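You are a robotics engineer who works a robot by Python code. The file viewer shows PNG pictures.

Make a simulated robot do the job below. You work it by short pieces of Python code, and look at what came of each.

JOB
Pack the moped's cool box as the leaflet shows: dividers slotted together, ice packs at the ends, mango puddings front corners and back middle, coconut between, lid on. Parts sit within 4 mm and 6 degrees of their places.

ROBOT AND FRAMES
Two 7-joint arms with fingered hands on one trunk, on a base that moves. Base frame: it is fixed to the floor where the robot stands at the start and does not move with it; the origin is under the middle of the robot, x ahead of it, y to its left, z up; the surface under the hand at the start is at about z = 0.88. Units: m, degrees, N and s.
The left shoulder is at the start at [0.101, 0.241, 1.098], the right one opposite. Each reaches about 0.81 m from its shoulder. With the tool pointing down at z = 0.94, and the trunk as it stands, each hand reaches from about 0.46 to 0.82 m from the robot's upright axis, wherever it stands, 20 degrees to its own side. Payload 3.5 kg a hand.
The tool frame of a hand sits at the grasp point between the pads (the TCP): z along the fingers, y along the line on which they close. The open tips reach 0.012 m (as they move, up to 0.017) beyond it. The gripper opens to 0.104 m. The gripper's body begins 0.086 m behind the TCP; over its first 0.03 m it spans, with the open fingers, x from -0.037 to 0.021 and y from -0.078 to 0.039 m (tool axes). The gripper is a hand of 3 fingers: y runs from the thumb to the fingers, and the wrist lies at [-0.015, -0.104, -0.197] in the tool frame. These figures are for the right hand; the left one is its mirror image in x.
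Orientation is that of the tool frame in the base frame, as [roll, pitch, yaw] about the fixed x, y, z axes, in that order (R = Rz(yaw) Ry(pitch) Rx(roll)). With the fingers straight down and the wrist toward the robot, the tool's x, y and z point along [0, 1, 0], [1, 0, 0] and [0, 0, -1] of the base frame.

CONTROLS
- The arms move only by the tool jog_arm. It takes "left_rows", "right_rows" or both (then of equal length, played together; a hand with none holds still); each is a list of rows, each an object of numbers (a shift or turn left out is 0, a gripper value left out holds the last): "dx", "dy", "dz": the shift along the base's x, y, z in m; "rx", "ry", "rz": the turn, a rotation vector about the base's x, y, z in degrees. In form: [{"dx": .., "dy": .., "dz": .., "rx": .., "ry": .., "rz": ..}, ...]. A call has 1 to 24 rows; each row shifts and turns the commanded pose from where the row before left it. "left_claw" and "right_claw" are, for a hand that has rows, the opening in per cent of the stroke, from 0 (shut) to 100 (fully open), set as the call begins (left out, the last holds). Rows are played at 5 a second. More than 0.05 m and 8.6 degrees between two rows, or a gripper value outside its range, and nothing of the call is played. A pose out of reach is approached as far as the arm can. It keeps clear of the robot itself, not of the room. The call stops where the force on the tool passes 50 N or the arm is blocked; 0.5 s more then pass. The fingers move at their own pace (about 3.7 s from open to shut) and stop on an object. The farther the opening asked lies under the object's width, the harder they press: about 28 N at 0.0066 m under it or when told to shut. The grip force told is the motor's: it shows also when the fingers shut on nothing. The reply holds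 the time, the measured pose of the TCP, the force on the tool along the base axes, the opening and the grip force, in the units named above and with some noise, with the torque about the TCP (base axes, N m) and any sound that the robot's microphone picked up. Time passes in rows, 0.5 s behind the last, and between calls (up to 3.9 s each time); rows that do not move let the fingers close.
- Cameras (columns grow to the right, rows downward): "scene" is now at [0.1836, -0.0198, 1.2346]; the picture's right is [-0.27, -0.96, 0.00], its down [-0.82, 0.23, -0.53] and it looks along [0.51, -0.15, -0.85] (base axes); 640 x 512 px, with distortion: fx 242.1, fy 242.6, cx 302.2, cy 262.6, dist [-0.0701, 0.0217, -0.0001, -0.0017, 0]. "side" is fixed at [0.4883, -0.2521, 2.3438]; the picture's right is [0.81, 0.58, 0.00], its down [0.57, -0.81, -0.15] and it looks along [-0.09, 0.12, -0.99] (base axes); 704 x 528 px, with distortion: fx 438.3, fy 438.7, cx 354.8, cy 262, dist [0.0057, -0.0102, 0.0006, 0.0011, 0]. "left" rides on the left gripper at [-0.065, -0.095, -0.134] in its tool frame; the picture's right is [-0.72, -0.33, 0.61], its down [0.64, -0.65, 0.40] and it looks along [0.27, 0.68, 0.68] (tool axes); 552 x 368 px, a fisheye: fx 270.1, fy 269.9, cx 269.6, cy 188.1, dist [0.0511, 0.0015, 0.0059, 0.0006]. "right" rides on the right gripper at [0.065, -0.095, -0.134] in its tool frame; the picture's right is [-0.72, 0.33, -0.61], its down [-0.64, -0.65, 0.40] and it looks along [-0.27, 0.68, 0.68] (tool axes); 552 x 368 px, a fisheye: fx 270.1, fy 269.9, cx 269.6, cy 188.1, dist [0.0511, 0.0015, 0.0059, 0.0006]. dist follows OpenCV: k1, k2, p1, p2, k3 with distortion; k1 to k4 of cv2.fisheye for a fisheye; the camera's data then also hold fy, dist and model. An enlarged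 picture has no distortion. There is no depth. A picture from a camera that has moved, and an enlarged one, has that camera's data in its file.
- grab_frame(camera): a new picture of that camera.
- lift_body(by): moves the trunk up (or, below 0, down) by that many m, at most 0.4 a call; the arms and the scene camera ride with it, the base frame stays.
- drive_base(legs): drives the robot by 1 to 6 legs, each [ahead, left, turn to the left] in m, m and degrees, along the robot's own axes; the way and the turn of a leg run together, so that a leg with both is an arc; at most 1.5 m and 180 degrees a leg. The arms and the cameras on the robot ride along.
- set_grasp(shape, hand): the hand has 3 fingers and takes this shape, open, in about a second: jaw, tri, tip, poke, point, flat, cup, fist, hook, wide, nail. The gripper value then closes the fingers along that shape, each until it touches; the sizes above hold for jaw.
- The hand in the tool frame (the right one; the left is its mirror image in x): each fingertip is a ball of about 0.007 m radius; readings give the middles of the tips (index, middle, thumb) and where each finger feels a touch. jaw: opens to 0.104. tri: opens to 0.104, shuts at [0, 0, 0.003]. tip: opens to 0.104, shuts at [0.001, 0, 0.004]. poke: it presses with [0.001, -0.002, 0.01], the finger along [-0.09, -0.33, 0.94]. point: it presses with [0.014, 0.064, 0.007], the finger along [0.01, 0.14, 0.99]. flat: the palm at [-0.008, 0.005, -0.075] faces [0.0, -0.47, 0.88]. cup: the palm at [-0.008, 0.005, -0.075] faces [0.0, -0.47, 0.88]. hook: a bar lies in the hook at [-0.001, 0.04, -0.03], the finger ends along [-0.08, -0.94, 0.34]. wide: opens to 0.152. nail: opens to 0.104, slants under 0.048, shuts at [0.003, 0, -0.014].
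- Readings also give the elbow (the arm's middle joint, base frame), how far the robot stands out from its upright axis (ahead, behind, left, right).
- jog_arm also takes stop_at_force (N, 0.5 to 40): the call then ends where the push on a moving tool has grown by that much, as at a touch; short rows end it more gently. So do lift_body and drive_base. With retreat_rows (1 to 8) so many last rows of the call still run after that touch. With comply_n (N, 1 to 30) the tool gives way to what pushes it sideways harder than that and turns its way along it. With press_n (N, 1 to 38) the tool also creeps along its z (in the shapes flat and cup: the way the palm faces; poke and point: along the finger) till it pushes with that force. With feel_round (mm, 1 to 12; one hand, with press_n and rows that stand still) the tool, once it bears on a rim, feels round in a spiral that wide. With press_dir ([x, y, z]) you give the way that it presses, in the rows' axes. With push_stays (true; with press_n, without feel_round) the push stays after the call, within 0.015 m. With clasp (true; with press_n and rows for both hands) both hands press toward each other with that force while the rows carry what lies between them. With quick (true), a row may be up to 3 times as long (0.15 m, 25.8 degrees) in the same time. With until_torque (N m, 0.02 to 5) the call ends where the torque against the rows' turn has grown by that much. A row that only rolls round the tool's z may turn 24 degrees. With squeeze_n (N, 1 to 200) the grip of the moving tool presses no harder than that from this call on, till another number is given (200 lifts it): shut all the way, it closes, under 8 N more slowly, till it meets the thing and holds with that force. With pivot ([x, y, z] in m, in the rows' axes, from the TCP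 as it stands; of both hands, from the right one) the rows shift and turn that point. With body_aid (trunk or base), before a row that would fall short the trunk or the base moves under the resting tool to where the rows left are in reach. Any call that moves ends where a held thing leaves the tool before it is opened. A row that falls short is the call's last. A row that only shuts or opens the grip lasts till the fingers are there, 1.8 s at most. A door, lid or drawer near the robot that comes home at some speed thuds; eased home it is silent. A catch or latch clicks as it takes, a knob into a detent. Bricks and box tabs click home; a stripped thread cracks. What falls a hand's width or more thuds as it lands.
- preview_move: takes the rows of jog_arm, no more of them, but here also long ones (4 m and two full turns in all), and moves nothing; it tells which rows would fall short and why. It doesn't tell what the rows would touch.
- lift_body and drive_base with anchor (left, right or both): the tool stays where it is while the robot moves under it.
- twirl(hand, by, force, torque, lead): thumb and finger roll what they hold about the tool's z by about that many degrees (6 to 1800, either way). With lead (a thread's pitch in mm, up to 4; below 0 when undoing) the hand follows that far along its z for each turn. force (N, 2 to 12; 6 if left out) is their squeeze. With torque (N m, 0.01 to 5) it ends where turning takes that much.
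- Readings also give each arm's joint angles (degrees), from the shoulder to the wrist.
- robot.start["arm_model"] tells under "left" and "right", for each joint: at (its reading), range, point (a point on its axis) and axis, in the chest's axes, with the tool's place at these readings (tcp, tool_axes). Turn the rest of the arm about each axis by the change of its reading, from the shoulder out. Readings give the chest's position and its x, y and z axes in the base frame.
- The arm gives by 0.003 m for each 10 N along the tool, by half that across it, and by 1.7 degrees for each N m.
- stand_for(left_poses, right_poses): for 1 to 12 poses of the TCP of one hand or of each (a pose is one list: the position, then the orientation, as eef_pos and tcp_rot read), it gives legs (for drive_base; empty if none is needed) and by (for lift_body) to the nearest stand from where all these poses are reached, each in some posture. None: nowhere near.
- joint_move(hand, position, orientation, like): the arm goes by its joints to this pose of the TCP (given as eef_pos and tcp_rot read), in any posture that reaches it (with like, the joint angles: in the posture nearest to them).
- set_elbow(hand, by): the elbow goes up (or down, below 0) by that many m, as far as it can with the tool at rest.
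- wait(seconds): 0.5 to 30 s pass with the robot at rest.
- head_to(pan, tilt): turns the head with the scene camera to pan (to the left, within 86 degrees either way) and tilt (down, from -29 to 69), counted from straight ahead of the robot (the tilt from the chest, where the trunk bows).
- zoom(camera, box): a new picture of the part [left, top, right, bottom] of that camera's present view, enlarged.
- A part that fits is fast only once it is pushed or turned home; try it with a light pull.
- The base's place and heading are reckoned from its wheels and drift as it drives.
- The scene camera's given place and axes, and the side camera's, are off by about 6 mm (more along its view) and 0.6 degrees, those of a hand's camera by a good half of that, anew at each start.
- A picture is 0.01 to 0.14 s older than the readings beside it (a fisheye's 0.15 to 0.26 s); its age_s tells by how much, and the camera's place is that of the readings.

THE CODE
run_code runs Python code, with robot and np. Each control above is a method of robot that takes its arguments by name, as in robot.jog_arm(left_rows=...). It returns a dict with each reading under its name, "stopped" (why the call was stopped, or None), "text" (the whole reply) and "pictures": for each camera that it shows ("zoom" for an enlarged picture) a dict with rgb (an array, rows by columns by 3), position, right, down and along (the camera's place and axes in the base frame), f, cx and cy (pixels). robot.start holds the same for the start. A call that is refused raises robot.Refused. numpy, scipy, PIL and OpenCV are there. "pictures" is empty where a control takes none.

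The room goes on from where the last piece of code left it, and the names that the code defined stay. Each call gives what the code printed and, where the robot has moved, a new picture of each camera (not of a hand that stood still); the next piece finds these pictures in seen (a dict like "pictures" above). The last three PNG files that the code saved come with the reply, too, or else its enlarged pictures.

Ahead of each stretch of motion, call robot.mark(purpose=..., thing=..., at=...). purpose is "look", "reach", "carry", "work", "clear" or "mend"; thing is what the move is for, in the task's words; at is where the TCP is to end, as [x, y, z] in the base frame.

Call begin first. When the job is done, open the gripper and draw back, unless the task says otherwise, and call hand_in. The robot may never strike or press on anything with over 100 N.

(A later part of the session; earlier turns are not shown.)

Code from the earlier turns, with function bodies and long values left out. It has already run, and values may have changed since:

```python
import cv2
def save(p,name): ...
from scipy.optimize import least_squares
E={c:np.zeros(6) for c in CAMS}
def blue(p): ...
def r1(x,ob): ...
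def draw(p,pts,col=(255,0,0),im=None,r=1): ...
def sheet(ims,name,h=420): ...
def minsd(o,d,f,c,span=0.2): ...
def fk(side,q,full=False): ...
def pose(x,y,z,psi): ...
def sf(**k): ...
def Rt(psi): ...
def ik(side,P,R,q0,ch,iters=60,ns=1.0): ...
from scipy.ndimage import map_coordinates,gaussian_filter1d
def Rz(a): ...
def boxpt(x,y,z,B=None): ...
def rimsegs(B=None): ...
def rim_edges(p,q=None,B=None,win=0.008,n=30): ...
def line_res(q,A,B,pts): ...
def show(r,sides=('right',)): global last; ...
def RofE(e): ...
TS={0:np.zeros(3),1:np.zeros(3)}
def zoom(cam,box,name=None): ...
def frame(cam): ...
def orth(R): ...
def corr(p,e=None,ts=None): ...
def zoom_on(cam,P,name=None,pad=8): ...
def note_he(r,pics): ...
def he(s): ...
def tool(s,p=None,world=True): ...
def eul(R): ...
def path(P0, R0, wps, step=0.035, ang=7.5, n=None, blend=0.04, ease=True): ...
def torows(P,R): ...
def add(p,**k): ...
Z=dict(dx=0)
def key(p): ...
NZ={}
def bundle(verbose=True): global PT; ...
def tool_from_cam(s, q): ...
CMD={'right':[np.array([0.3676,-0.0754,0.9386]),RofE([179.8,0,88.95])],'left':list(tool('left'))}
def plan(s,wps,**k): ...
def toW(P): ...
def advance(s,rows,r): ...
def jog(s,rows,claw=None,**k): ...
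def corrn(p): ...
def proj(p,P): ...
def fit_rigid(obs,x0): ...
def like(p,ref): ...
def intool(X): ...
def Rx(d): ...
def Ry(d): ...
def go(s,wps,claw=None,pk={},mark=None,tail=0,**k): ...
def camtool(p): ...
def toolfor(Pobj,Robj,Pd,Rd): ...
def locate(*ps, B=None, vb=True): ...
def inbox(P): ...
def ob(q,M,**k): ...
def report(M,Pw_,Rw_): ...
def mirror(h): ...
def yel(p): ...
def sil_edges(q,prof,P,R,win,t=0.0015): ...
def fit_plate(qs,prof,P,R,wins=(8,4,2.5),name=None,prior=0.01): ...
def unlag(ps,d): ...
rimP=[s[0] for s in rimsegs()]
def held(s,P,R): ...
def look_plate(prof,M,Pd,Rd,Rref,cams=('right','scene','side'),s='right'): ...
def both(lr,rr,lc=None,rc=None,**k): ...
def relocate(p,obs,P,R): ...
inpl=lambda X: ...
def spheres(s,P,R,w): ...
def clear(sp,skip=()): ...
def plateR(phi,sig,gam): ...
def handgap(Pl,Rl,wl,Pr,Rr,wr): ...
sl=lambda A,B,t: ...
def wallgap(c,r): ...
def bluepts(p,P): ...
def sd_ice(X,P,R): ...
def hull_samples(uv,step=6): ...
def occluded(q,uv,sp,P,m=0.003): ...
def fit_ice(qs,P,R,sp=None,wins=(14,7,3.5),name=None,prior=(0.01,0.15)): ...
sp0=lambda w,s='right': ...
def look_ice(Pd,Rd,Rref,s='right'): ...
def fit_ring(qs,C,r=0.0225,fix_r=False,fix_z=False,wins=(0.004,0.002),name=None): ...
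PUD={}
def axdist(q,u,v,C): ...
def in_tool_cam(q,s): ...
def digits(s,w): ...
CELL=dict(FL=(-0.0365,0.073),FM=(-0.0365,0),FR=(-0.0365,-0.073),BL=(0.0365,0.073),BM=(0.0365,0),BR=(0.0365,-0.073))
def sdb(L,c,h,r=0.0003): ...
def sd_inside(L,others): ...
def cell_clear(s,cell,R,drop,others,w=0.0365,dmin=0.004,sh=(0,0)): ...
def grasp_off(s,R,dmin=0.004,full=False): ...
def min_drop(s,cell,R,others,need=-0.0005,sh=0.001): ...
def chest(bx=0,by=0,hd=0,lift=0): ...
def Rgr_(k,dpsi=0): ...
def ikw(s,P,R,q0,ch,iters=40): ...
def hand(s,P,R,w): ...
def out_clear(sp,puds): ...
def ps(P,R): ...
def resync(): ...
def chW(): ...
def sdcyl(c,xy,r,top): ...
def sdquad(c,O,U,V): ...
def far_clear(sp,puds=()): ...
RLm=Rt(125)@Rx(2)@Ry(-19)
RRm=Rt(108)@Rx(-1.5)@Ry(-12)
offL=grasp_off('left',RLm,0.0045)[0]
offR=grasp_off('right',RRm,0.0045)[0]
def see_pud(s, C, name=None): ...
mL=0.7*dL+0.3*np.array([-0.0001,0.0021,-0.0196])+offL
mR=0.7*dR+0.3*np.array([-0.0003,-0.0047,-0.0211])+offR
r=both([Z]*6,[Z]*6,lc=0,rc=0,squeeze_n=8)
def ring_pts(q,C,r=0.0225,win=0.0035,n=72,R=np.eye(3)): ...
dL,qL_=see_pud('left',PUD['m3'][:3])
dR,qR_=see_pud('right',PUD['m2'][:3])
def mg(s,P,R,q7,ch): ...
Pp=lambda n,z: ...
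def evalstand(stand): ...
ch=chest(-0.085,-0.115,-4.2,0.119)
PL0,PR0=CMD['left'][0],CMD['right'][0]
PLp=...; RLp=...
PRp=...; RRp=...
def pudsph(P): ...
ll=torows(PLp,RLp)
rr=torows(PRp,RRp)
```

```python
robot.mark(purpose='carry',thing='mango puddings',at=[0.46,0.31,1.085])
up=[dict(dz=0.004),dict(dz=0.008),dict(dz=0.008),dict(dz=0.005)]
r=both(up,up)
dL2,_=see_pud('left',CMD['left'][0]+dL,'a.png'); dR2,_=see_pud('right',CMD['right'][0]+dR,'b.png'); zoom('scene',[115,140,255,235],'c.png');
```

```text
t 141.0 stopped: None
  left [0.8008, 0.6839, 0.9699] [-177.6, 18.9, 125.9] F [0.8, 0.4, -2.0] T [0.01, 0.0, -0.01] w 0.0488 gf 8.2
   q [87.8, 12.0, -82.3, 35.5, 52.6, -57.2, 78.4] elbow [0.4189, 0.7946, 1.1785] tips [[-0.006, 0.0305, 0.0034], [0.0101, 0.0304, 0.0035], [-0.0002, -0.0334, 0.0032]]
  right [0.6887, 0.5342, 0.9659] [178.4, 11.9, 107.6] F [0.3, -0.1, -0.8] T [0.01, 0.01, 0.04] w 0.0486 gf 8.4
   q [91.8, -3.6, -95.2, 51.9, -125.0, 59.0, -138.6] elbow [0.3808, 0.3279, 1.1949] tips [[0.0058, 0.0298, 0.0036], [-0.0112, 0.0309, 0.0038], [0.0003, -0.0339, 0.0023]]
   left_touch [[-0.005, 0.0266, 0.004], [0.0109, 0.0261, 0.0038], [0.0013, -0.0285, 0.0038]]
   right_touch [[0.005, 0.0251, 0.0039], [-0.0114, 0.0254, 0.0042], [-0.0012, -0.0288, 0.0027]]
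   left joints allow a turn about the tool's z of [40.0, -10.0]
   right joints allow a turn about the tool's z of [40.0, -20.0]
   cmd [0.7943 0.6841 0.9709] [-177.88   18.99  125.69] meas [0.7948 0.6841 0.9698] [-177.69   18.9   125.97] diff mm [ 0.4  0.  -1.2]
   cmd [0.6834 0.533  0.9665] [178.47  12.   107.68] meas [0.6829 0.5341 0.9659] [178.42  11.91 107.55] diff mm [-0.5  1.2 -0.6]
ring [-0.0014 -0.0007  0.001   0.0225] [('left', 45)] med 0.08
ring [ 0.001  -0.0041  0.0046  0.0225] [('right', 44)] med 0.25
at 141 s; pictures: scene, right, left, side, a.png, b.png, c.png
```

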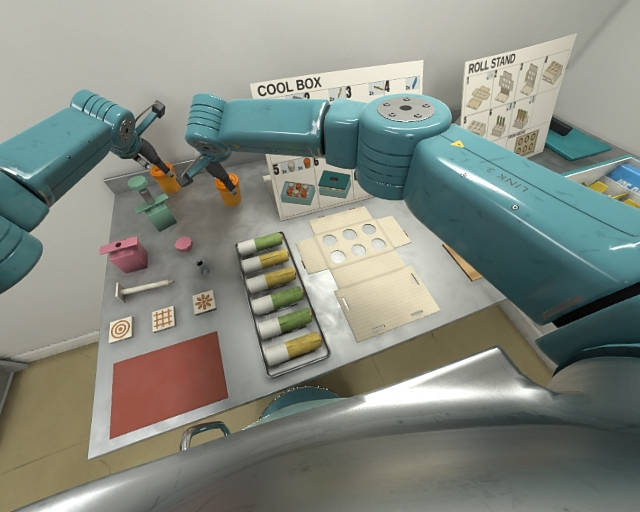

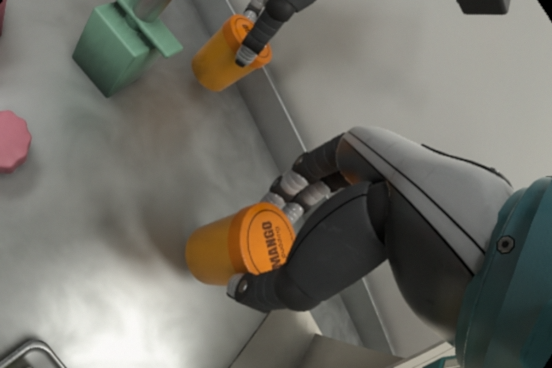

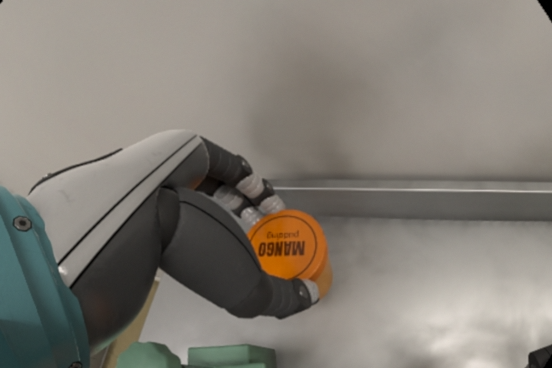

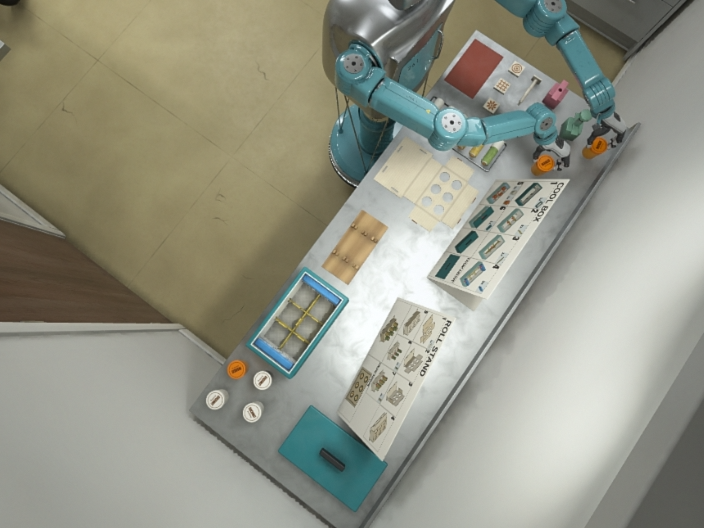

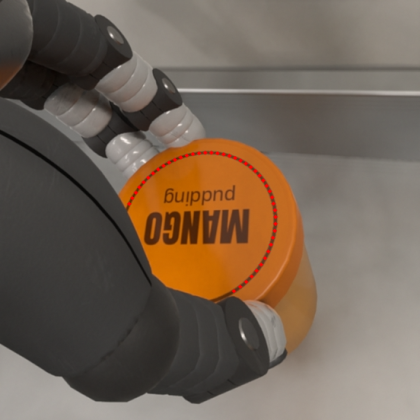

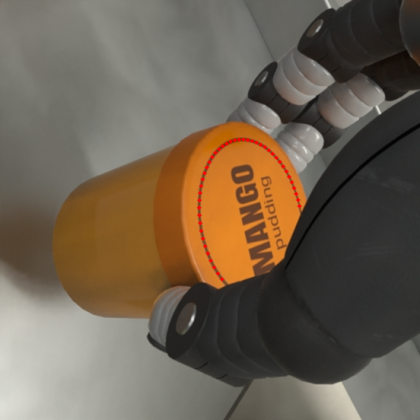

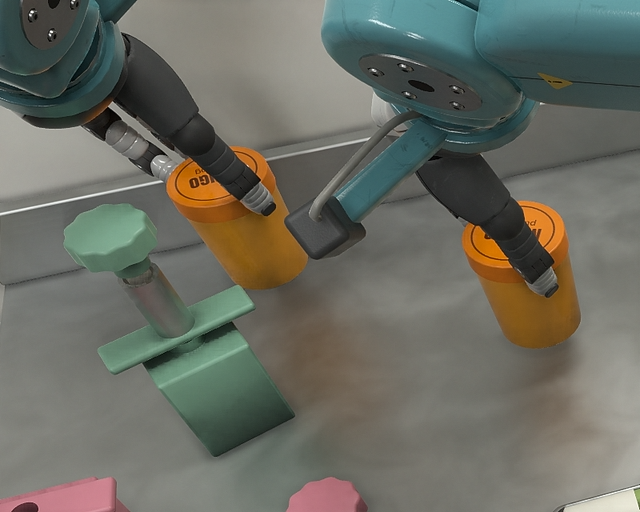

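```python
import inspect
PLc,PRc=CMD['left'][0].copy(),CMD['right'][0].copy()
wl=[(PLc+[-0.012,-0.012,0.15],RLm),(np.array([0.53,0.68,1.115]),Rz(np.radians(-60))@RLm)]
wr=[(PRc+[-0.07,-0.01,0.10],Rz(np.radians(-15))@RRm),(np.array([0.46,0.31,1.085]),Rz(np.radians(-100))@RRm)]
Pl,Rl=path(*CMD['left'],wl,n=22,blend=0.05); Pr,Rr=path(*CMD['right'],wr,n=22,blend=0.05)
for i in range(23):
    print(i,np.round(Pl[i],3),far_clear(hand('left',Pl[i],Rl[i].as_matrix(),0.032)),far_clear(pudsph(Pl[i])),'|',np.round(Pr[i],3),far_clear(hand('right',Pr[i],Rr[i].as_matrix(),0.032)),far_clear(pudsph(Pr[i])),handgap(Pl[i],Rl[i].as_matrix(),0.032,Pr[i],Rr[i].as_matrix(),0.032))
ll=torows(Pl,Rl); rr=torows(Pr,Rr)
print(robot.preview_move(left_rows=ll,right_rows=rr)['text'])
print(max(np.linalg.norm([w['rx'],w['ry'],w['rz']]) for w in rr+ll))
save(frame('scene'),'a.png'); save(frame('side'),'b.png')
```

```text
0 [0.794 0.684 0.971] (29, 'wall') (26, 'splash') | [0.683 0.533 0.966] (80, 'leaf') (78, 'leaf') 0.055
1 [0.794 0.683 0.981] (30, 'wall') (26, 'splash') | [0.676 0.532 0.977] (80, 'leaf') (73, 'leaf') 0.058
2 [0.792 0.682 1.002] (32, 'wall') (30, 'splash') | [0.662 0.53  0.997] (81, 'leaf') (66, 'leaf') 0.065
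3 [0.79  0.68  1.022] (33, 'wall') (37, 'body') | [0.648 0.528 1.017] (82, 'leaf') (60, 'leaf') 0.072
4 [0.789 0.678 1.042] (35, 'wall') (43, 'knob') | [0.634 0.526 1.037] (77, 'leaf') (60, 'leaf') 0.08
5 [0.787 0.677 1.063] (37, 'wall') (43, 'knob') | [0.62  0.523 1.056] (78, 'leaf') (63, 'leaf') 0.09
6 [0.785 0.675 1.083] (38, 'wall') (47, 'knob') | [0.608 0.515 1.066] (74, 'leaf') (63, 'leaf') 0.104
7 [0.783 0.674 1.103] (40, 'wall') (51, 'wall') | [0.599 0.502 1.068] (67, 'leaf') (59, 'leaf') 0.111
8 [0.776 0.673 1.116] (47, 'wall') (57, 'knob') | [0.589 0.489 1.069] (64, 'leaf') (56, 'leaf') 0.116
9 [0.761 0.673 1.12 ] (60, 'wall') (51, 'knob') | [0.579 0.476 1.071] (66, 'leaf') (56, 'leaf') 0.118
10 [0.743 0.673 1.12 ] (77, 'wall') (42, 'knob') | [0.57  0.463 1.072] (73, 'leaf') (59, 'leaf') 0.119
11 [0.724 0.674 1.12 ] (93, 'wall') (36, 'knob') | [0.56  0.449 1.073] (79, 'leaf') (64, 'leaf') 0.119
12 [0.706 0.675 1.119] (90, 'knob') (33, 'knob') | [0.551 0.436 1.074] (88, 'leaf') (71, 'leaf') 0.104
13 [0.687 0.675 1.119] (88, 'knob') (33, 'knob') | [0.541 0.423 1.075] (98, 'leaf') (80, 'leaf') 0.095
14 [0.669 0.676 1.118] (87, 'knob') (35, 'knob') | [0.532 0.409 1.076] (108, 'leaf') (89, 'leaf') 0.093
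15 [0.65  0.676 1.118] (87, 'knob') (41, 'knob') | [0.522 0.396 1.078] (118, 'leaf') (98, 'leaf') 0.1
16 [0.632 0.677 1.117] (89, 'knob') (49, 'knob') | [0.513 0.383 1.079] (129, 'leaf') (107, 'leaf') 0.111
17 [0.613 0.677 1.117] (94, 'knob') (61, 'knob') | [0.503 0.37  1.08 ] (140, 'leaf') (116, 'leaf') 0.121
18 [0.595 0.678 1.117] (101, 'knob') (74, 'knob') | [0.493 0.356 1.081] (151, 'leaf') (124, 'leaf') 0.136
19 [0.576 0.679 1.116] (111, 'knob') (88, 'knob') | [0.484 0.343 1.082] (163, 'leaf') (133, 'leaf') 0.153
20 [0.558 0.679 1.116] (122, 'knob') (104, 'knob') | [0.474 0.33  1.083] (174, 'leaf') (142, 'leaf') 0.173
21 [0.539 0.68  1.115] (134, 'knob') (120, 'knob') | [0.465 0.317 1.084] (179, 'leaf') (151, 'leaf') 0.195
22 [0.53  0.68  1.115] (141, 'knob') (128, 'knob') | [0.46  0.31  1.085] (178, 'leaf') (155, 'leaf') 0.207
every row is in reach
left fingertips at the last pose, as now bent (base frame): [[0.56, 0.661, 1.112], [0.568, 0.675, 1.107], [0.505, 0.694, 1.114]]
right fingertips at the last pose, as now bent (base frame): [[0.474, 0.282, 1.08], [0.458, 0.279, 1.084], [0.46, 0.345, 1.081]]
5.293172
at 141 s; pictures: scene, side, a.png, b.png
```

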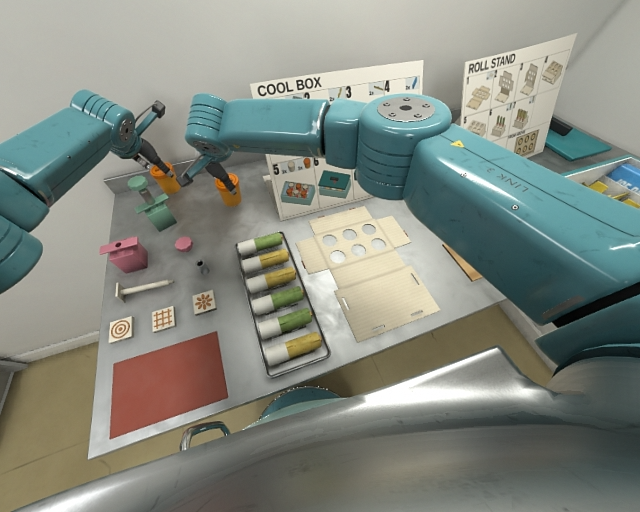

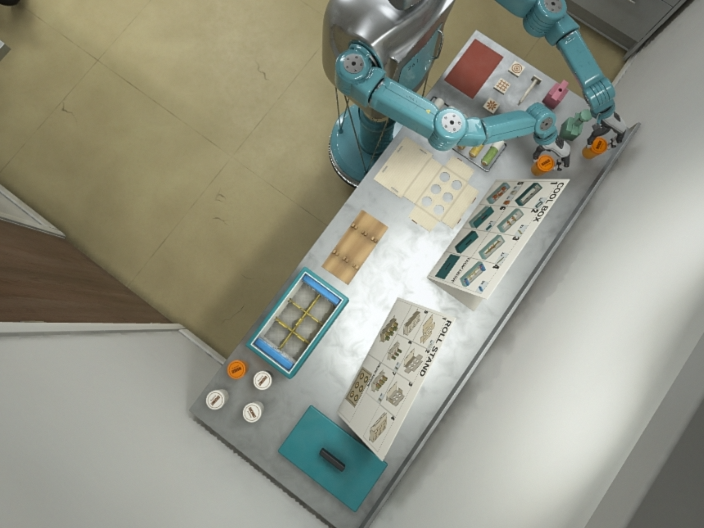

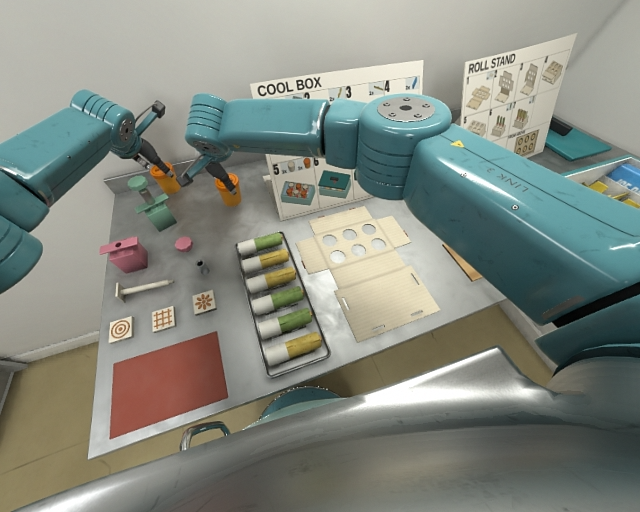

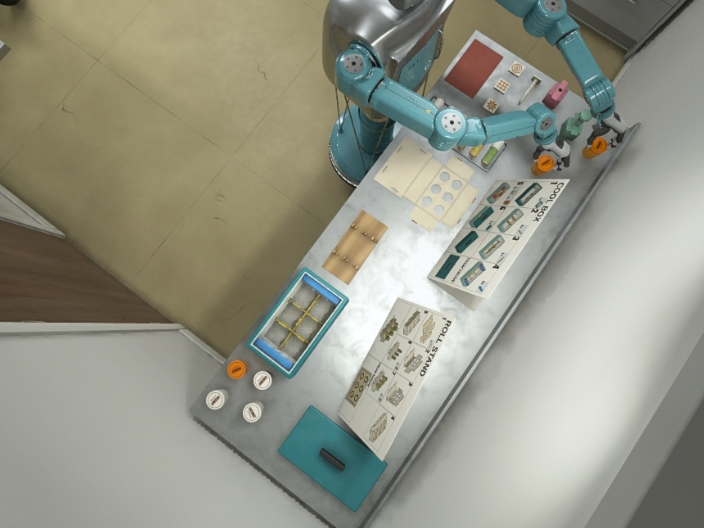

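```python
robot.mark(purpose='carry',thing='mango puddings',at=[0.46,0.31,1.085])
r=both(ll+[Z],rr+[Z])
```

```text
t 146.2 stopped: None
  left [0.537, 0.6805, 1.1151] [-177.7, 19.2, 65.9] F [0.6, 0.3, -0.9] T [-0.02, 0.01, -0.02] w 0.0488 gf 8.0
   q [94.2, 57.4, -71.2, 111.7, 88.7, -67.6, 41.4] elbow [0.3192, 1.0085, 1.2204] tips [[-0.006, 0.0305, 0.0034], [0.0099, 0.0308, 0.004], [-0.0002, -0.0334, 0.0032]]
  right [0.466, 0.3111, 1.0848] [178.5, 11.8, 7.8] F [0.1, 0.0, -1.8] T [0.01, -0.02, 0.01] w 0.0486 gf 8.2
   q [130.8, 19.5, -123.2, 100.3, -74.3, 104.7, -40.1] elbow [0.322, 0.2052, 1.3712] tips [[0.0058, 0.0298, 0.0036], [-0.0112, 0.0309, 0.0038], [0.0003, -0.0339, 0.0023]]
   left_touch [[-0.005, 0.0269, 0.0037], [0.0097, 0.0258, 0.0042], [0.0001, -0.0298, 0.0035]]
   right_touch [[0.0053, 0.025, 0.0046], [-0.0114, 0.0261, 0.0036], [-0.0012, -0.0294, 0.0028]]
   left joints allow a turn about the tool's z of [120.0, -170.0]
   right joints allow a turn about the tool's z of [230.0, -120.0]
   cmd [0.53  0.68  1.115] [-177.88   18.99   65.69] meas [0.5301 0.6808 1.1152] [-177.63   19.22   65.84] diff mm [0.1 0.8 0.2]
   cmd [0.46  0.31  1.085] [178.47  12.     7.68] meas [0.4607 0.3101 1.0846] [178.35  11.88   7.82] diff mm [ 0.6  0.1 -0.4]
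at 146 s; pictures: scene, right, left, side
```

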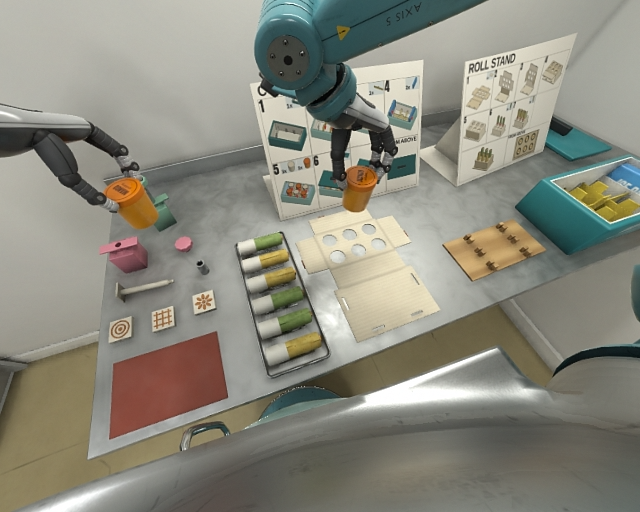

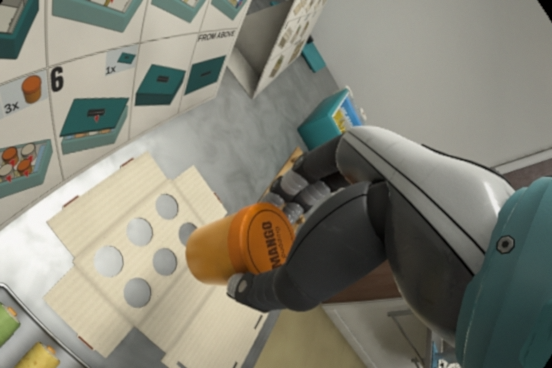

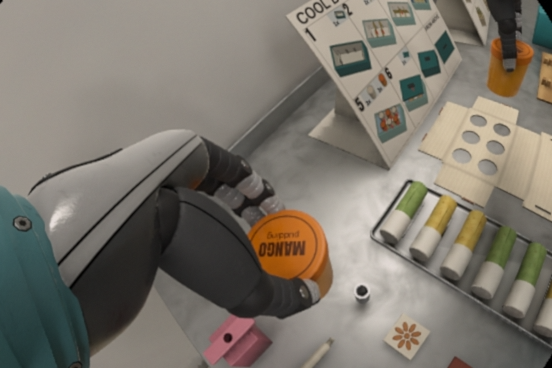

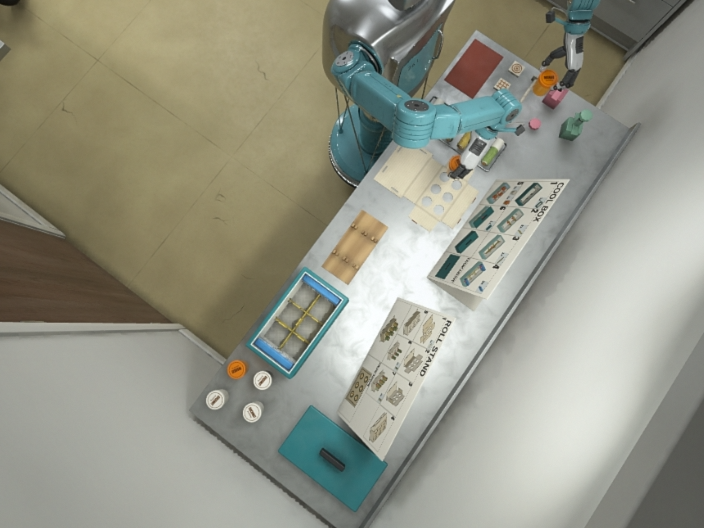

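```python
RL_=CMD['left'][1]; RR_=CMD['right'][1]
eL=RL_@RLm.T@dL2; eR=RR_@RRm.T@dR2
dL3,qL=see_pud('left',CMD['left'][0]+eL); dR3,qR=see_pud('right',CMD['right'][0]+eR)
print(eL,dL3,eR,dR3)
for s_ in [(-0.085,-0.115,-4.2,0.119),(-0.085,-0.115,-4.2,0.219),(-0.085,-0.14,-4.2,0.119),(-0.07,-0.115,-4.2,0.119)]: print(s_,evalstand(s_))
zoom('scene',[270,150,325,215],'a.png'); zoom('side',[480,175,545,215],'b.png')
```

```text
ring [-0.0016  0.0007  0.0008  0.0225] [('left', 45)] med 0.04
ring [-0.0043 -0.0004  0.0046  0.0225] [('right', 44)] med 0.18
[-0.0014  0.0009  0.001 ] [-0.0016  0.0007  0.0008] [-0.0042 -0.0003  0.0046] [-0.0043 -0.0004  0.0046]
(-0.085, -0.115, -4.2, 0.119) {'FR': 8, 'BR': 24, 'BM': 29, 'BL': 13, 'FM': 14, 'turn': 11, 'lFL': 34, 'm1': 21, 'c1BR': 2, 'c2BR': -4, 'c2BL': 10, 'c3FM': 27}
(-0.085, -0.115, -4.2, 0.219) {'FR': 19, 'BR': 29, 'BM': 32, 'BL': 15, 'FM': 20, 'turn': 16, 'lFL': 32, 'm1': 32, 'c1BR': -99, 'c2BR': -99, 'c2BL': 24, 'c3FM': 25}
(-0.085, -0.14, -4.2, 0.119) {'FR': 3, 'BR': 26, 'BM': 31, 'BL': 12, 'FM': 17, 'turn': 13, 'lFL': 34, 'm1': 25, 'c1BR': 5, 'c2BR': -1, 'c2BL': 7, 'c3FM': 25}
(-0.07, -0.115, -4.2, 0.119) {'FR': 7, 'BR': 25, 'BM': 30, 'BL': 14, 'FM': 11, 'turn': 12, 'lFL': 34, 'm1': 21, 'c1BR': 3, 'c2BR': -4, 'c2BL': 10, 'c3FM': 26}
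at 146 s; pictures: a.png, b.png
```

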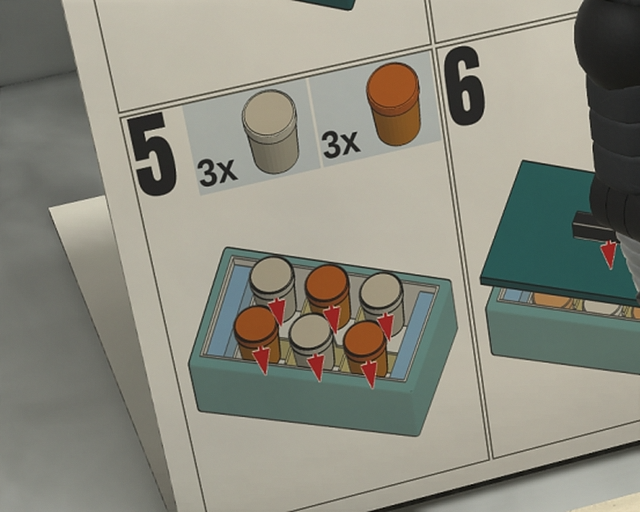

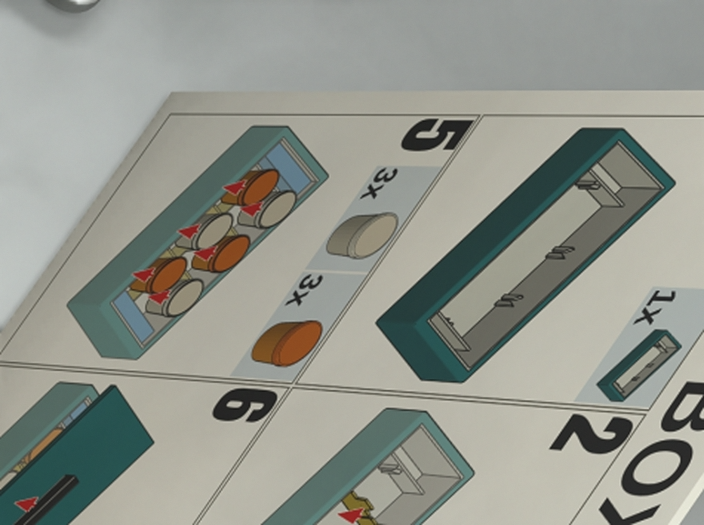

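```python
b=last['robot x, y, heading']; d=np.array([-0.085-b[0],-0.115-b[1],0]); leg=Rz(np.radians(b[2])).T@d; print(leg)
robot.mark(purpose='carry',thing='mango puddings',at=[float(v) for v in CMD['left'][0]+d])
r=show(robot.drive_base(legs=[[float(leg[0]),float(leg[1]),0]]),('left','right'))
print(r['robot x, y, heading'],r['chest position'])
STAND=3; TS[3]=np.array([0.,0.,0.0011])
```

```text
[-0.0741 -0.6703  0.    ]
t 150.2 stopped: None
  left [0.4135, 0.0162, 1.1168] [-177.7, 19.2, 66.0] F [0.7, 0.3, -1.8] T [0.02, 0.02, 0.0] w 0.0488 gf 8.2
   q [94.2, 57.4, -71.2, 111.8, 88.7, -67.6, 41.4] elbow [0.1958, 0.3412, 1.2226] tips [[-0.006, 0.0305, 0.0034], [0.0099, 0.0308, 0.004], [-0.0002, -0.0334, 0.0032]]
  right [0.3423, -0.353, 1.0847] [178.5, 11.8, 7.8] F [-1.0, -0.4, -2.2] T [0.02, -0.01, -0.02] w 0.0483 gf 7.9
   q [130.9, 19.5, -123.1, 100.2, -74.3, 104.7, -40.2] elbow [0.2051, -0.4561, 1.3698] tips [[0.0058, 0.0298, 0.0036], [-0.0112, 0.0309, 0.0038], [0.0003, -0.0339, 0.0023]]
   left_touch [[-0.0051, 0.0259, 0.004], [0.0106, 0.026, 0.004], [0.0, -0.0289, 0.0029]]
   right_touch [[0.0051, 0.0255, 0.0041], [-0.0098, 0.0241, 0.0025], [0.0, -0.0289, 0.0028]]
[-0.0849, -0.1185, -4.2] [-0.0435, -0.1203, 1.2227]
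at 150 s; pictures: scene, right, left, side
```

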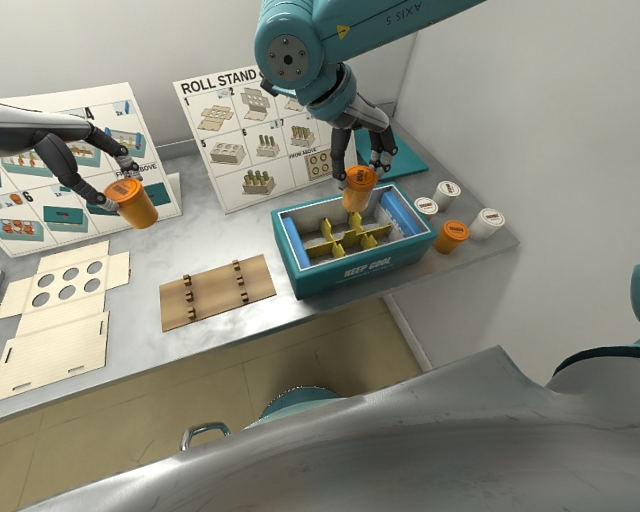

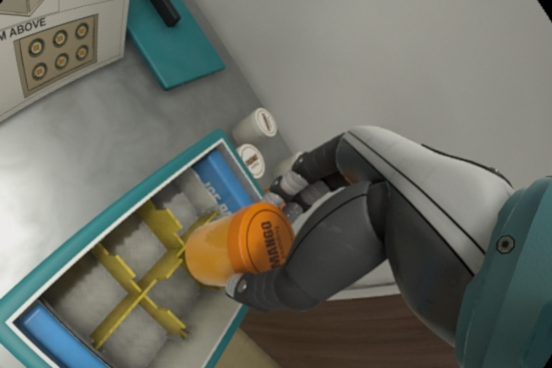

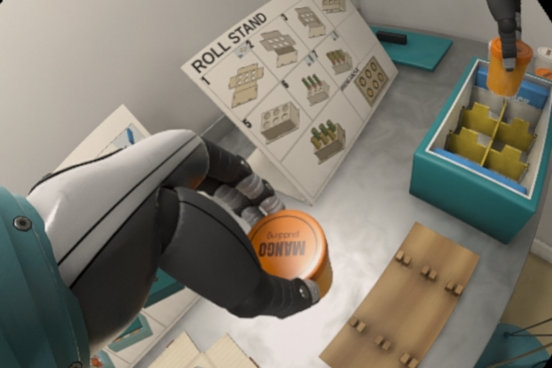

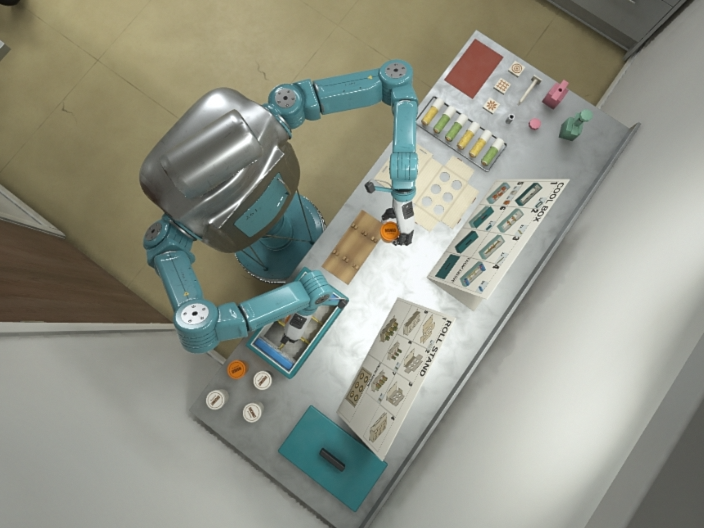

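```python
print(rimP)
def overlay(p,name=None,extra=None,q=None):
    import cv2
    im=p['rgb'].copy(); q=q or corr(p)
    for k,(a,b) in (rimsegs().items() if isinstance(rimsegs(),dict) else enumerate(rimsegs())):
        uv=proj(q,np.linspace(a,b,25))
        for u in uv: cv2.circle(im,(int(round(u[0])),int(round(u[1]))),1,(255,0,0),-1)
    return im
zs=[zoom_on(c,rimP) for c in ('scene','left','right')]
sheet([overlay(z) for z in zs],'a.png')
```

```text
[array([ 0.4082, -0.2124,  0.9828]), array([ 0.2592, -0.2107,  0.9828]), array([ 0.2561, -0.4884,  0.9828]), array([ 0.4051, -0.4901,  0.9828])]
at 150 s; pictures: a.png
```

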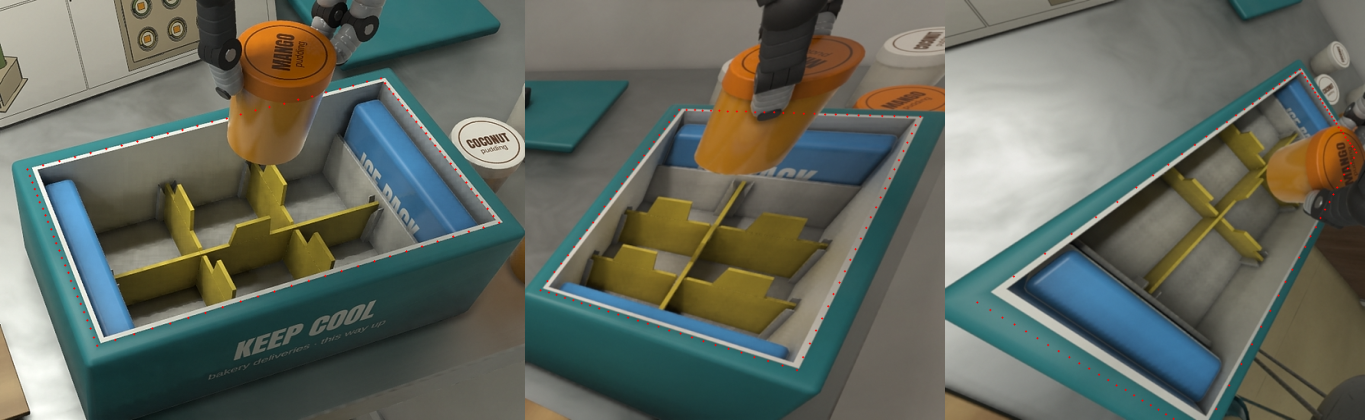

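```python
def fit_ts(zs,ts0,vb=True):
    eds=[(p,rim_edges(p,q=corr(p,ts=ts0))) for p in zs]; sg=rimsegs()
    def rs(x,sel):
        r=[(x-ts0)/[0.02,0.02,0.004]]
        for p,ed in sel:
            q=corr(p,ts=x); dist=np.linalg.norm(q['position']-boxpt(0,0,0)); r+=[line_res(q,*sg[k],pts)/q['f']*dist/0.0005 for k,pts in ed]
        return np.concatenate(r)
    c=boxpt(0,0,0)
    for e in eds:
        s=least_squares(rs,ts0,args=([e],),x_scale=0.002,loss='soft_l1')
        if vb: print(e[0]['cam'],[(k,len(x)) for k,x in e[1]],np.round(s.x,4),'box in base',np.round(Rz(s.x[2]).T@(c-[s.x[0],s.x[1],0]),4),np.sqrt(np.mean(s.fun**2)))
    s=least_squares(rs,ts0,args=(eds,),x_scale=0.002,loss='soft_l1')
    if vb: print('all',np.round(s.x,4),'box in base',np.round(Rz(s.x[2]).T@(c-[s.x[0],s.x[1],0]),4),np.sqrt(np.mean(s.fun**2)))
    return s.x
t=fit_ts(zs,TS[3]); t=fit_ts(zs,t)
```

```text
scene [(0, 30), (1, 30), (2, 30), (3, 22)] [-0.002   0.0012  0.0064] box in base [ 0.3319 -0.3538  0.9828] 0.16123201198974318
left [(0, 30), (1, 30), (2, 15), (3, 30)] [-0.0006  0.0004  0.0059] box in base [ 0.3307 -0.3527  0.9828] 0.5614163953249541
right [(0, 17), (1, 17), (2, 18), (3, 30)] [-0.0014  0.0029  0.0045] box in base [ 0.3319 -0.3548  0.9828] 0.5257093221095932
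all [-0.0022  0.0004  0.0094] box in base [ 0.3311 -0.3539  0.9828] 2.2124184417765034
scene [(0, 30), (1, 30), (2, 30), (3, 21)] [-0.0021  0.0012  0.0066] box in base [ 0.3319 -0.3538  0.9828] 0.11913633650481867
left [(0, 30), (1, 30), (2, 15), (3, 30)] [-0.0006  0.0003  0.006 ] box in base [ 0.3307 -0.3527  0.9828] 0.5732690858683109
right [(0, 19), (1, 17), (2, 18), (3, 30)] [-0.0015  0.0028  0.0048] box in base [ 0.3319 -0.3548  0.9828] 0.5187722280359136
all [-0.0022  0.0004  0.0094] box in base [ 0.3311 -0.354   0.9828] 2.229274871225257
at 150 s; pictures: none, as the robot has not moved
```

```python
TS[3]=np.array([-0.0018,0.0013,0.0062]); resync(); CH=chW(); print({s:(CMD[s][0],eul(CMD[s][1])) for s in CMD})
RFL=Rt(45)@Rx(2)@Ry(-19); RBM=Rt(-137)@Rx(-1.5)@Ry(-12)
for o in ([],['BM']): print('FL',o,[(p,min_drop('left','FL',Rt(p)@Rx(2)@Ry(-19),o)) for p in range(39,53,2)])
for o in ([],['FL']): print('BM',o,[(p,min_drop('right','BM',Rt(p)@Rx(-1.5)@Ry(-12),o)) for p in range(-145,-127,2)])
for o in ([],['FL']): print('BM2',o,[(p,min_drop('right','BM',Rt(p)@Rx(-1.5)@Ry(-12),o)) for p in range(-55,-25,3)])
```

```text
{'right': (array([ 0.3435, -0.3496,  1.085 ]), array([178.36,  11.74,   8.16])), 'left': (array([0.4116, 0.0203, 1.1167]), array([-177.63,   19.13,   66.2 ]))}
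FL [] [(39, 6), (41, 6), (43, 2), (45, 0), (47, 0), (49, 30), (51, 30)]
FL ['BM'] [(39, 6), (41, 6), (43, 2), (45, 0), (47, 0), (49, 30), (51, 30)]
BM [] [(-145, 8), (-143, 6), (-141, 6), (-139, 4), (-137, 2), (-135, 6), (-133, 8), (-131, 16), (-129, 30)]
BM ['FL'] [(-145, 8), (-143, 6), (-141, 6), (-139, 4), (-137, 2), (-135, 6), (-133, 8), (-131, 16), (-129, 30)]
BM2 [] [(-55, 30), (-52, 30), (-49, 30), (-46, 30), (-43, 30), (-40, 30), (-37, 30), (-34, 20), (-31, 16), (-28, 10)]
BM2 ['FL'] [(-55, 30), (-52, 30), (-49, 30), (-46, 30), (-43, 30), (-40, 30), (-37, 30), (-34, 20), (-31, 16), (-28, 10)]
at 150 s; pictures: none, as the robot has not moved
```

```python
CMD['right'][1]=Rz(0.0051)@RR_; CMD['left'][1]=Rz(0.0051)@RL_
HOLD={'right':RR_.T@dR3,'left':RL_.T@dL3}   # lid-top centre in tool axes
def tcp_for(s,R,C): return np.array(C)-R@HOLD[s]
R0=CMD['right'][1]; P0=CMD['right'][0]
Ph=tcp_for('right',RBM,boxpt(0.0355,0,0.046)); print(Ph,eul(RBM))
Rm=Rz(np.radians(72.5))@RBM
wps=[((P0+Ph)/2+[0.003,0,0.008],Rm),(Ph,RBM)]
rows=plan('right',wps,n=20,blend=0.05); print(max(np.linalg.norm([w['rx'],w['ry'],w['rz']]) for w in rows))
print(robot.preview_move(right_rows=rows)['text'])
P_,R_=path(P0,R0,wps,n=20,blend=0.05)
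print([handgap(*CMD['left'],0.032,P_[i],R_[i].as_matrix(),0.032) for i in range(0,21,4)])
q=np.array(last['right_joint angles'],float)
for i in range(0,21,2):
    q,m,e,pts=ik('right',P_[i],R_[i].as_matrix(),q,CH); print(i,np.round(q),round(m),round(e,4))
```

```text
[ 0.3644 -0.3536  1.0242] [ 178.47   12.   -137.32]
7.648549
every row is in reach
right fingertips at the last pose, as now bent (base frame): [[0.34, -0.338, 1.019], [0.352, -0.326, 1.023], [0.388, -0.381, 1.02]]
[np.float64(0.207), np.float64(0.223), np.float64(0.257), np.float64(0.31), np.float64(0.332), np.float64(0.316)]
0 [ 135.   17. -129.  100.  -71.  100.  -42.] 15 0.0
2 [ 133.   15. -130.   94.  -65.  102.  -36.] 13 0.0
4 [ 130.   14. -132.   86.  -58.  105.  -28.] 10 0.0
6 [ 127.   14. -133.   79.  -51.  107.  -19.] 8 0.0
8 [ 125.   15. -133.   73.  -45.  109.   -9.] 6 0.0
10 [ 122.   18. -131.   69.  -40.  109.    3.] 6 0.0
12 [ 119.   23. -128.   68.  -37.  107.   16.] 8 0.0
14 [ 116.   28. -122.   70.  -35.  102.   30.] 13 0.0
16 [ 113.   35. -116.   73.  -36.   96.   44.] 19 0.0
18 [ 108.   42. -109.   79.  -40.   89.   59.] 26 0.0
20 [ 104.   47. -103.   84.  -44.   82.   70.] 33 0.0
at 150 s; pictures: scene, side
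```

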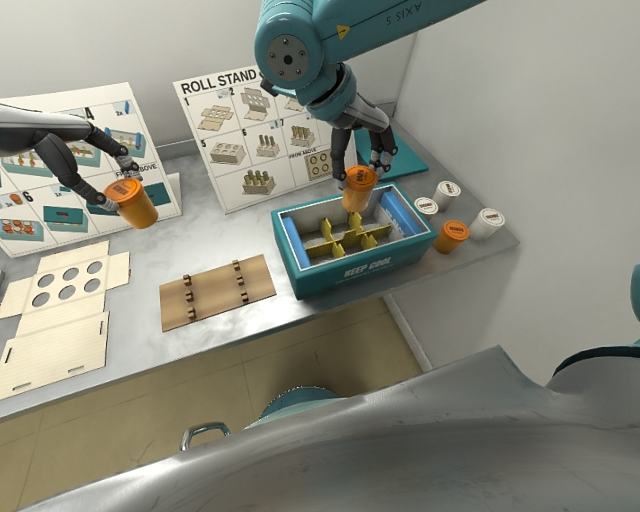

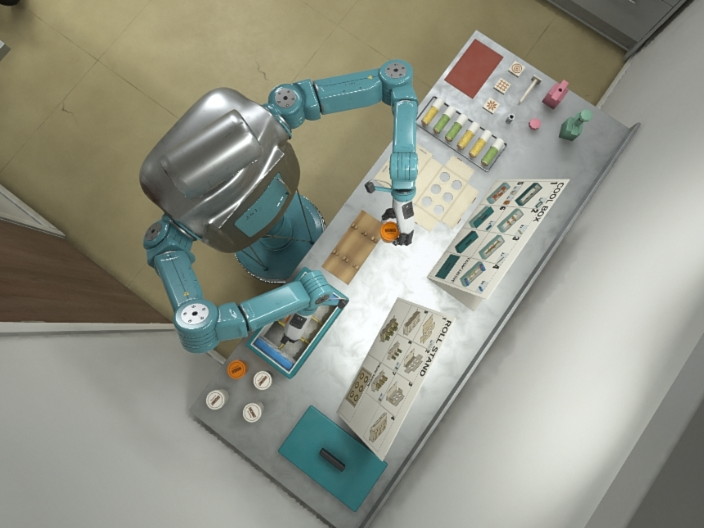

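```python
Ph=tcp_for('right',RBM,boxpt(0.0355,0,0.050))
wps=[((P0+Ph)/2+[0.003,0,0.012],Rm),(Ph,RBM)]
r=go('right',wps,pk=dict(n=20,blend=0.05),mark=('carry','mango pudding'),tail=1)
```

```text
t 154.8 stopped: None
  right [0.3627, -0.3569, 1.0275] [178.4, 12.0, -137.3] F [0.5, 0.0, -1.8] T [-0.02, 0.0, 0.0] w 0.048 gf 8.4
   q [118.1, 42.8, -123.8, 84.0, -30.2, 76.5, 61.8] elbow [0.169, -0.566, 1.2886] tips [[0.0058, 0.0298, 0.0036], [-0.0112, 0.0309, 0.0038], [0.0003, -0.0339, 0.0023]]
   left_touch [[-0.0057, 0.0264, 0.0044], [0.0101, 0.0258, 0.004], [0.0004, -0.0297, 0.0021]]
   right_touch [[0.0051, 0.0245, 0.0038], [-0.0104, 0.0252, 0.0036], [0.0002, -0.0291, 0.0028]]
   right joints allow a turn about the tool's z of [70.0, -250.0]
   cmd [ 0.3644 -0.3536  1.0282] [ 178.47   12.   -137.32] meas [ 0.3643 -0.3545  1.0279] [ 178.2    11.94 -137.17] diff mm [-0.1 -0.9 -0.3]
at 155 s; pictures: scene, right, side
```

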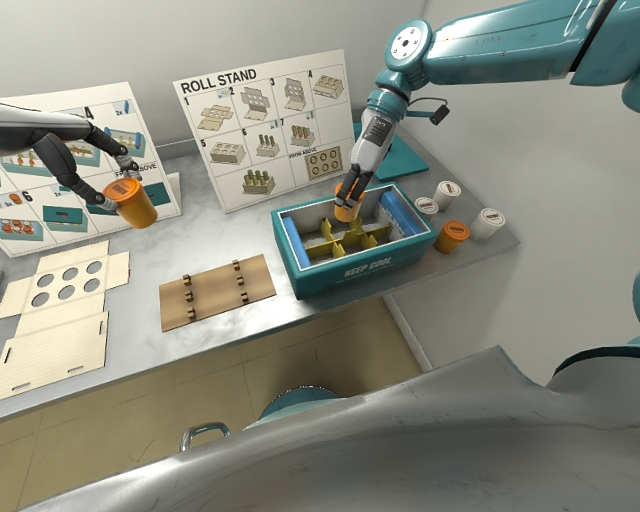

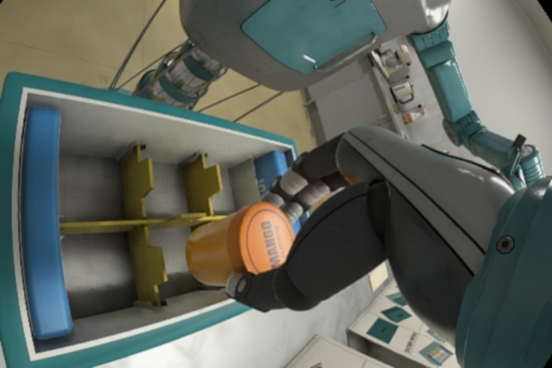

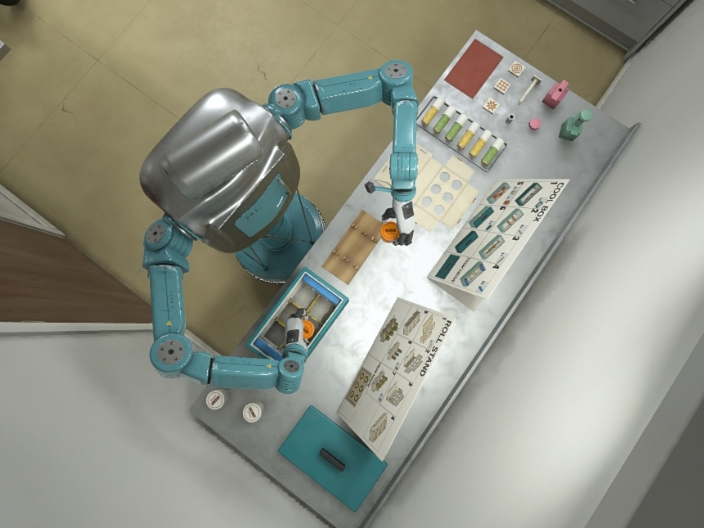

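```python
def pud_overlay(q,C):
    im=q['rgb'].copy(); a=np.linspace(0,2*np.pi,48)
    for r_,dz in ((0.0282,0),(0.0235,-0.0648)):
        for u in proj(q,np.array(C[:3])+np.c_[r_*np.cos(a),r_*np.sin(a),0*a+dz]):
            if np.abs(u).max()<5000: cv2.circle(im,(int(round(u[0])),int(round(u[1]))),1,(0,0,255),-1)
    return im
def pudbox(C): return [np.array(C[:3])+[a,b,c] for a in(-.03,.03) for b in(-.03,.03) for c in (0,-0.065)]
def measure_held(s,name='a.png',boxes=None):
    P,R=CMD[s]; C=P+R@HOLD[s]
    boxes=boxes or ([[0,50,200,368],[120,60,340,368]] if s=='right' else [[352,50,552,368],[212,60,432,368]])
    zs=[zoom(s,b) for b in boxes]; locate(*zs); nz=NZ[key(zs[0])]
    p=zoom(s,[170,150,340,320] if s=='right' else [200,150,370,320]); q=corr(p,E[s]+nz)
    x=fit_ring([q],C,fix_r=True,wins=(0.005,0.003,0.002)); print(' hand cam: in box',inbox(x[:3]),' expected',inbox(C))
    d,_=see_pud(s,C); print(' in hand',np.round(tool(s)[1].T@d*1000,1),np.round(HOLD[s]*1000,1))
    z=zoom_on('scene',rimP); locate(z); qs=corr(zoom_on('scene',pudbox(C)),E['scene']+NZ[key(z)]); qd=corr(zoom_on('side',pudbox(C),pad=30))
    try: y=fit_ring([q,qs,qd],x[:3],fix_r=True); print(' all cams: in box',inbox(y[:3]))
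    except Exception as e: print(e); y=x
    sheet([pud_overlay(k,y) for k in (q,qs,qd)],name); return x,y
x,y=measure_held('right')
```

```text
locate right [[(1, 24), (2, 30), (3, 15)], [(0, 4), (1, 27), (3, 12)]] [ 1.6 -0.4  0.5 -0.2 -1.   0.4] rms 0.05
ring [ 0.3686 -0.3535  1.0349  0.0225] [('right', 44)] med 0.19
 hand cam: in box [ 0.0365 -0.0027  0.0521]  expected [ 0.0355 -0.      0.05  ]
ring [0.0033 0.0008 0.0058 0.0225] [('right', 44)] med 0.18
 in hand [-4.1 -1.5 -5.1] [-5.2 -0.1 -3.6]
locate scene [[(0, 30), (1, 30), (2, 30), (3, 22)]] [ 0.2  0.1 -0.1 -0.1 -0.5 -0.3] rms 0.07
ring [ 0.3683 -0.3525  1.034   0.0225] [('right', 44), ('scene', 10), ('side', 40)] med 0.24
 all cams: in box [ 0.0361 -0.0017  0.0513]
at 155 s; pictures: a.png
```

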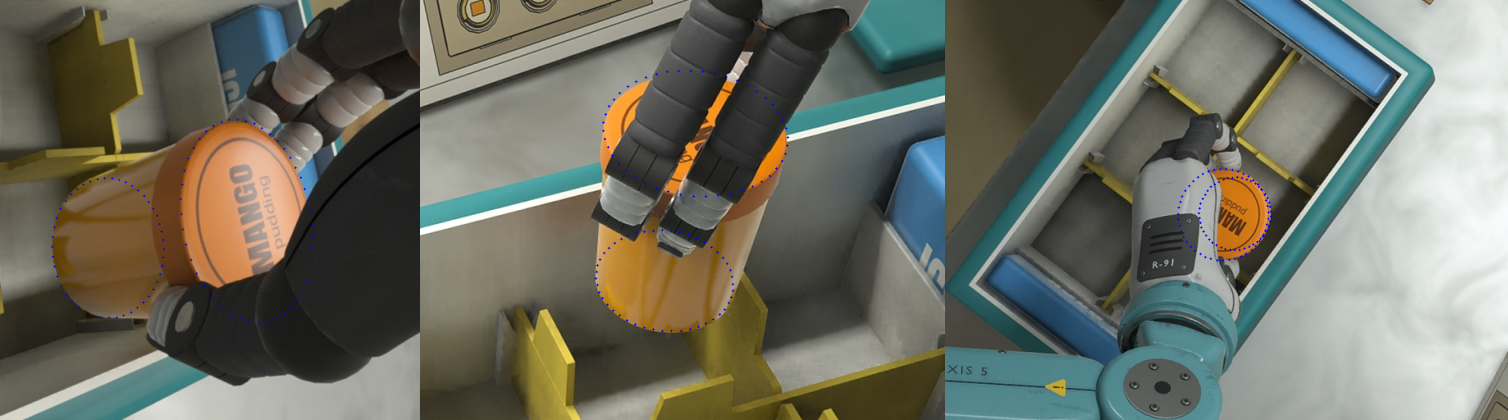

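```python
P,R=CMD['right']; r=go('right',[(P+[-0.0006,0.0012,-0.02],R),(P+[-0.0006,0.0012,-0.0742],R)],pk=dict(n=12,blend=0.01),mark=('carry','mango pudding'),stop_at_force=2.5)
```

```text
t 158.3 stopped: None
  right [0.3626, -0.3563, 0.9542] [178.4, 12.0, -137.3] F [1.2, -0.1, 0.6] T [-0.05, -0.02, -0.01] w 0.048 gf 7.4
   q [109.0, 41.6, -124.4, 82.3, -32.9, 70.2, 57.0] elbow [0.1866, -0.5587, 1.2536] tips [[0.0058, 0.0298, 0.0036], [-0.0112, 0.0309, 0.0038], [0.0003, -0.0339, 0.0023]]
   left_touch [[-0.0054, 0.0259, 0.0036], [0.0099, 0.026, 0.0039], [-0.0002, -0.0291, 0.0027]]
   right_touch [[0.0044, 0.025, 0.0041], [-0.0102, 0.0256, 0.0028], [-0.0005, -0.0295, 0.0028]]
   right joints allow a turn about the tool's z of [70.0, -260.0]
   cmd [ 0.3638 -0.3524  0.954 ] [ 178.47   12.   -137.32] meas [ 0.3642 -0.3533  0.9541] [ 178.25   11.96 -137.2 ] diff mm [ 0.5 -0.9  0.2]
at 158 s; pictures: scene, right, side
```

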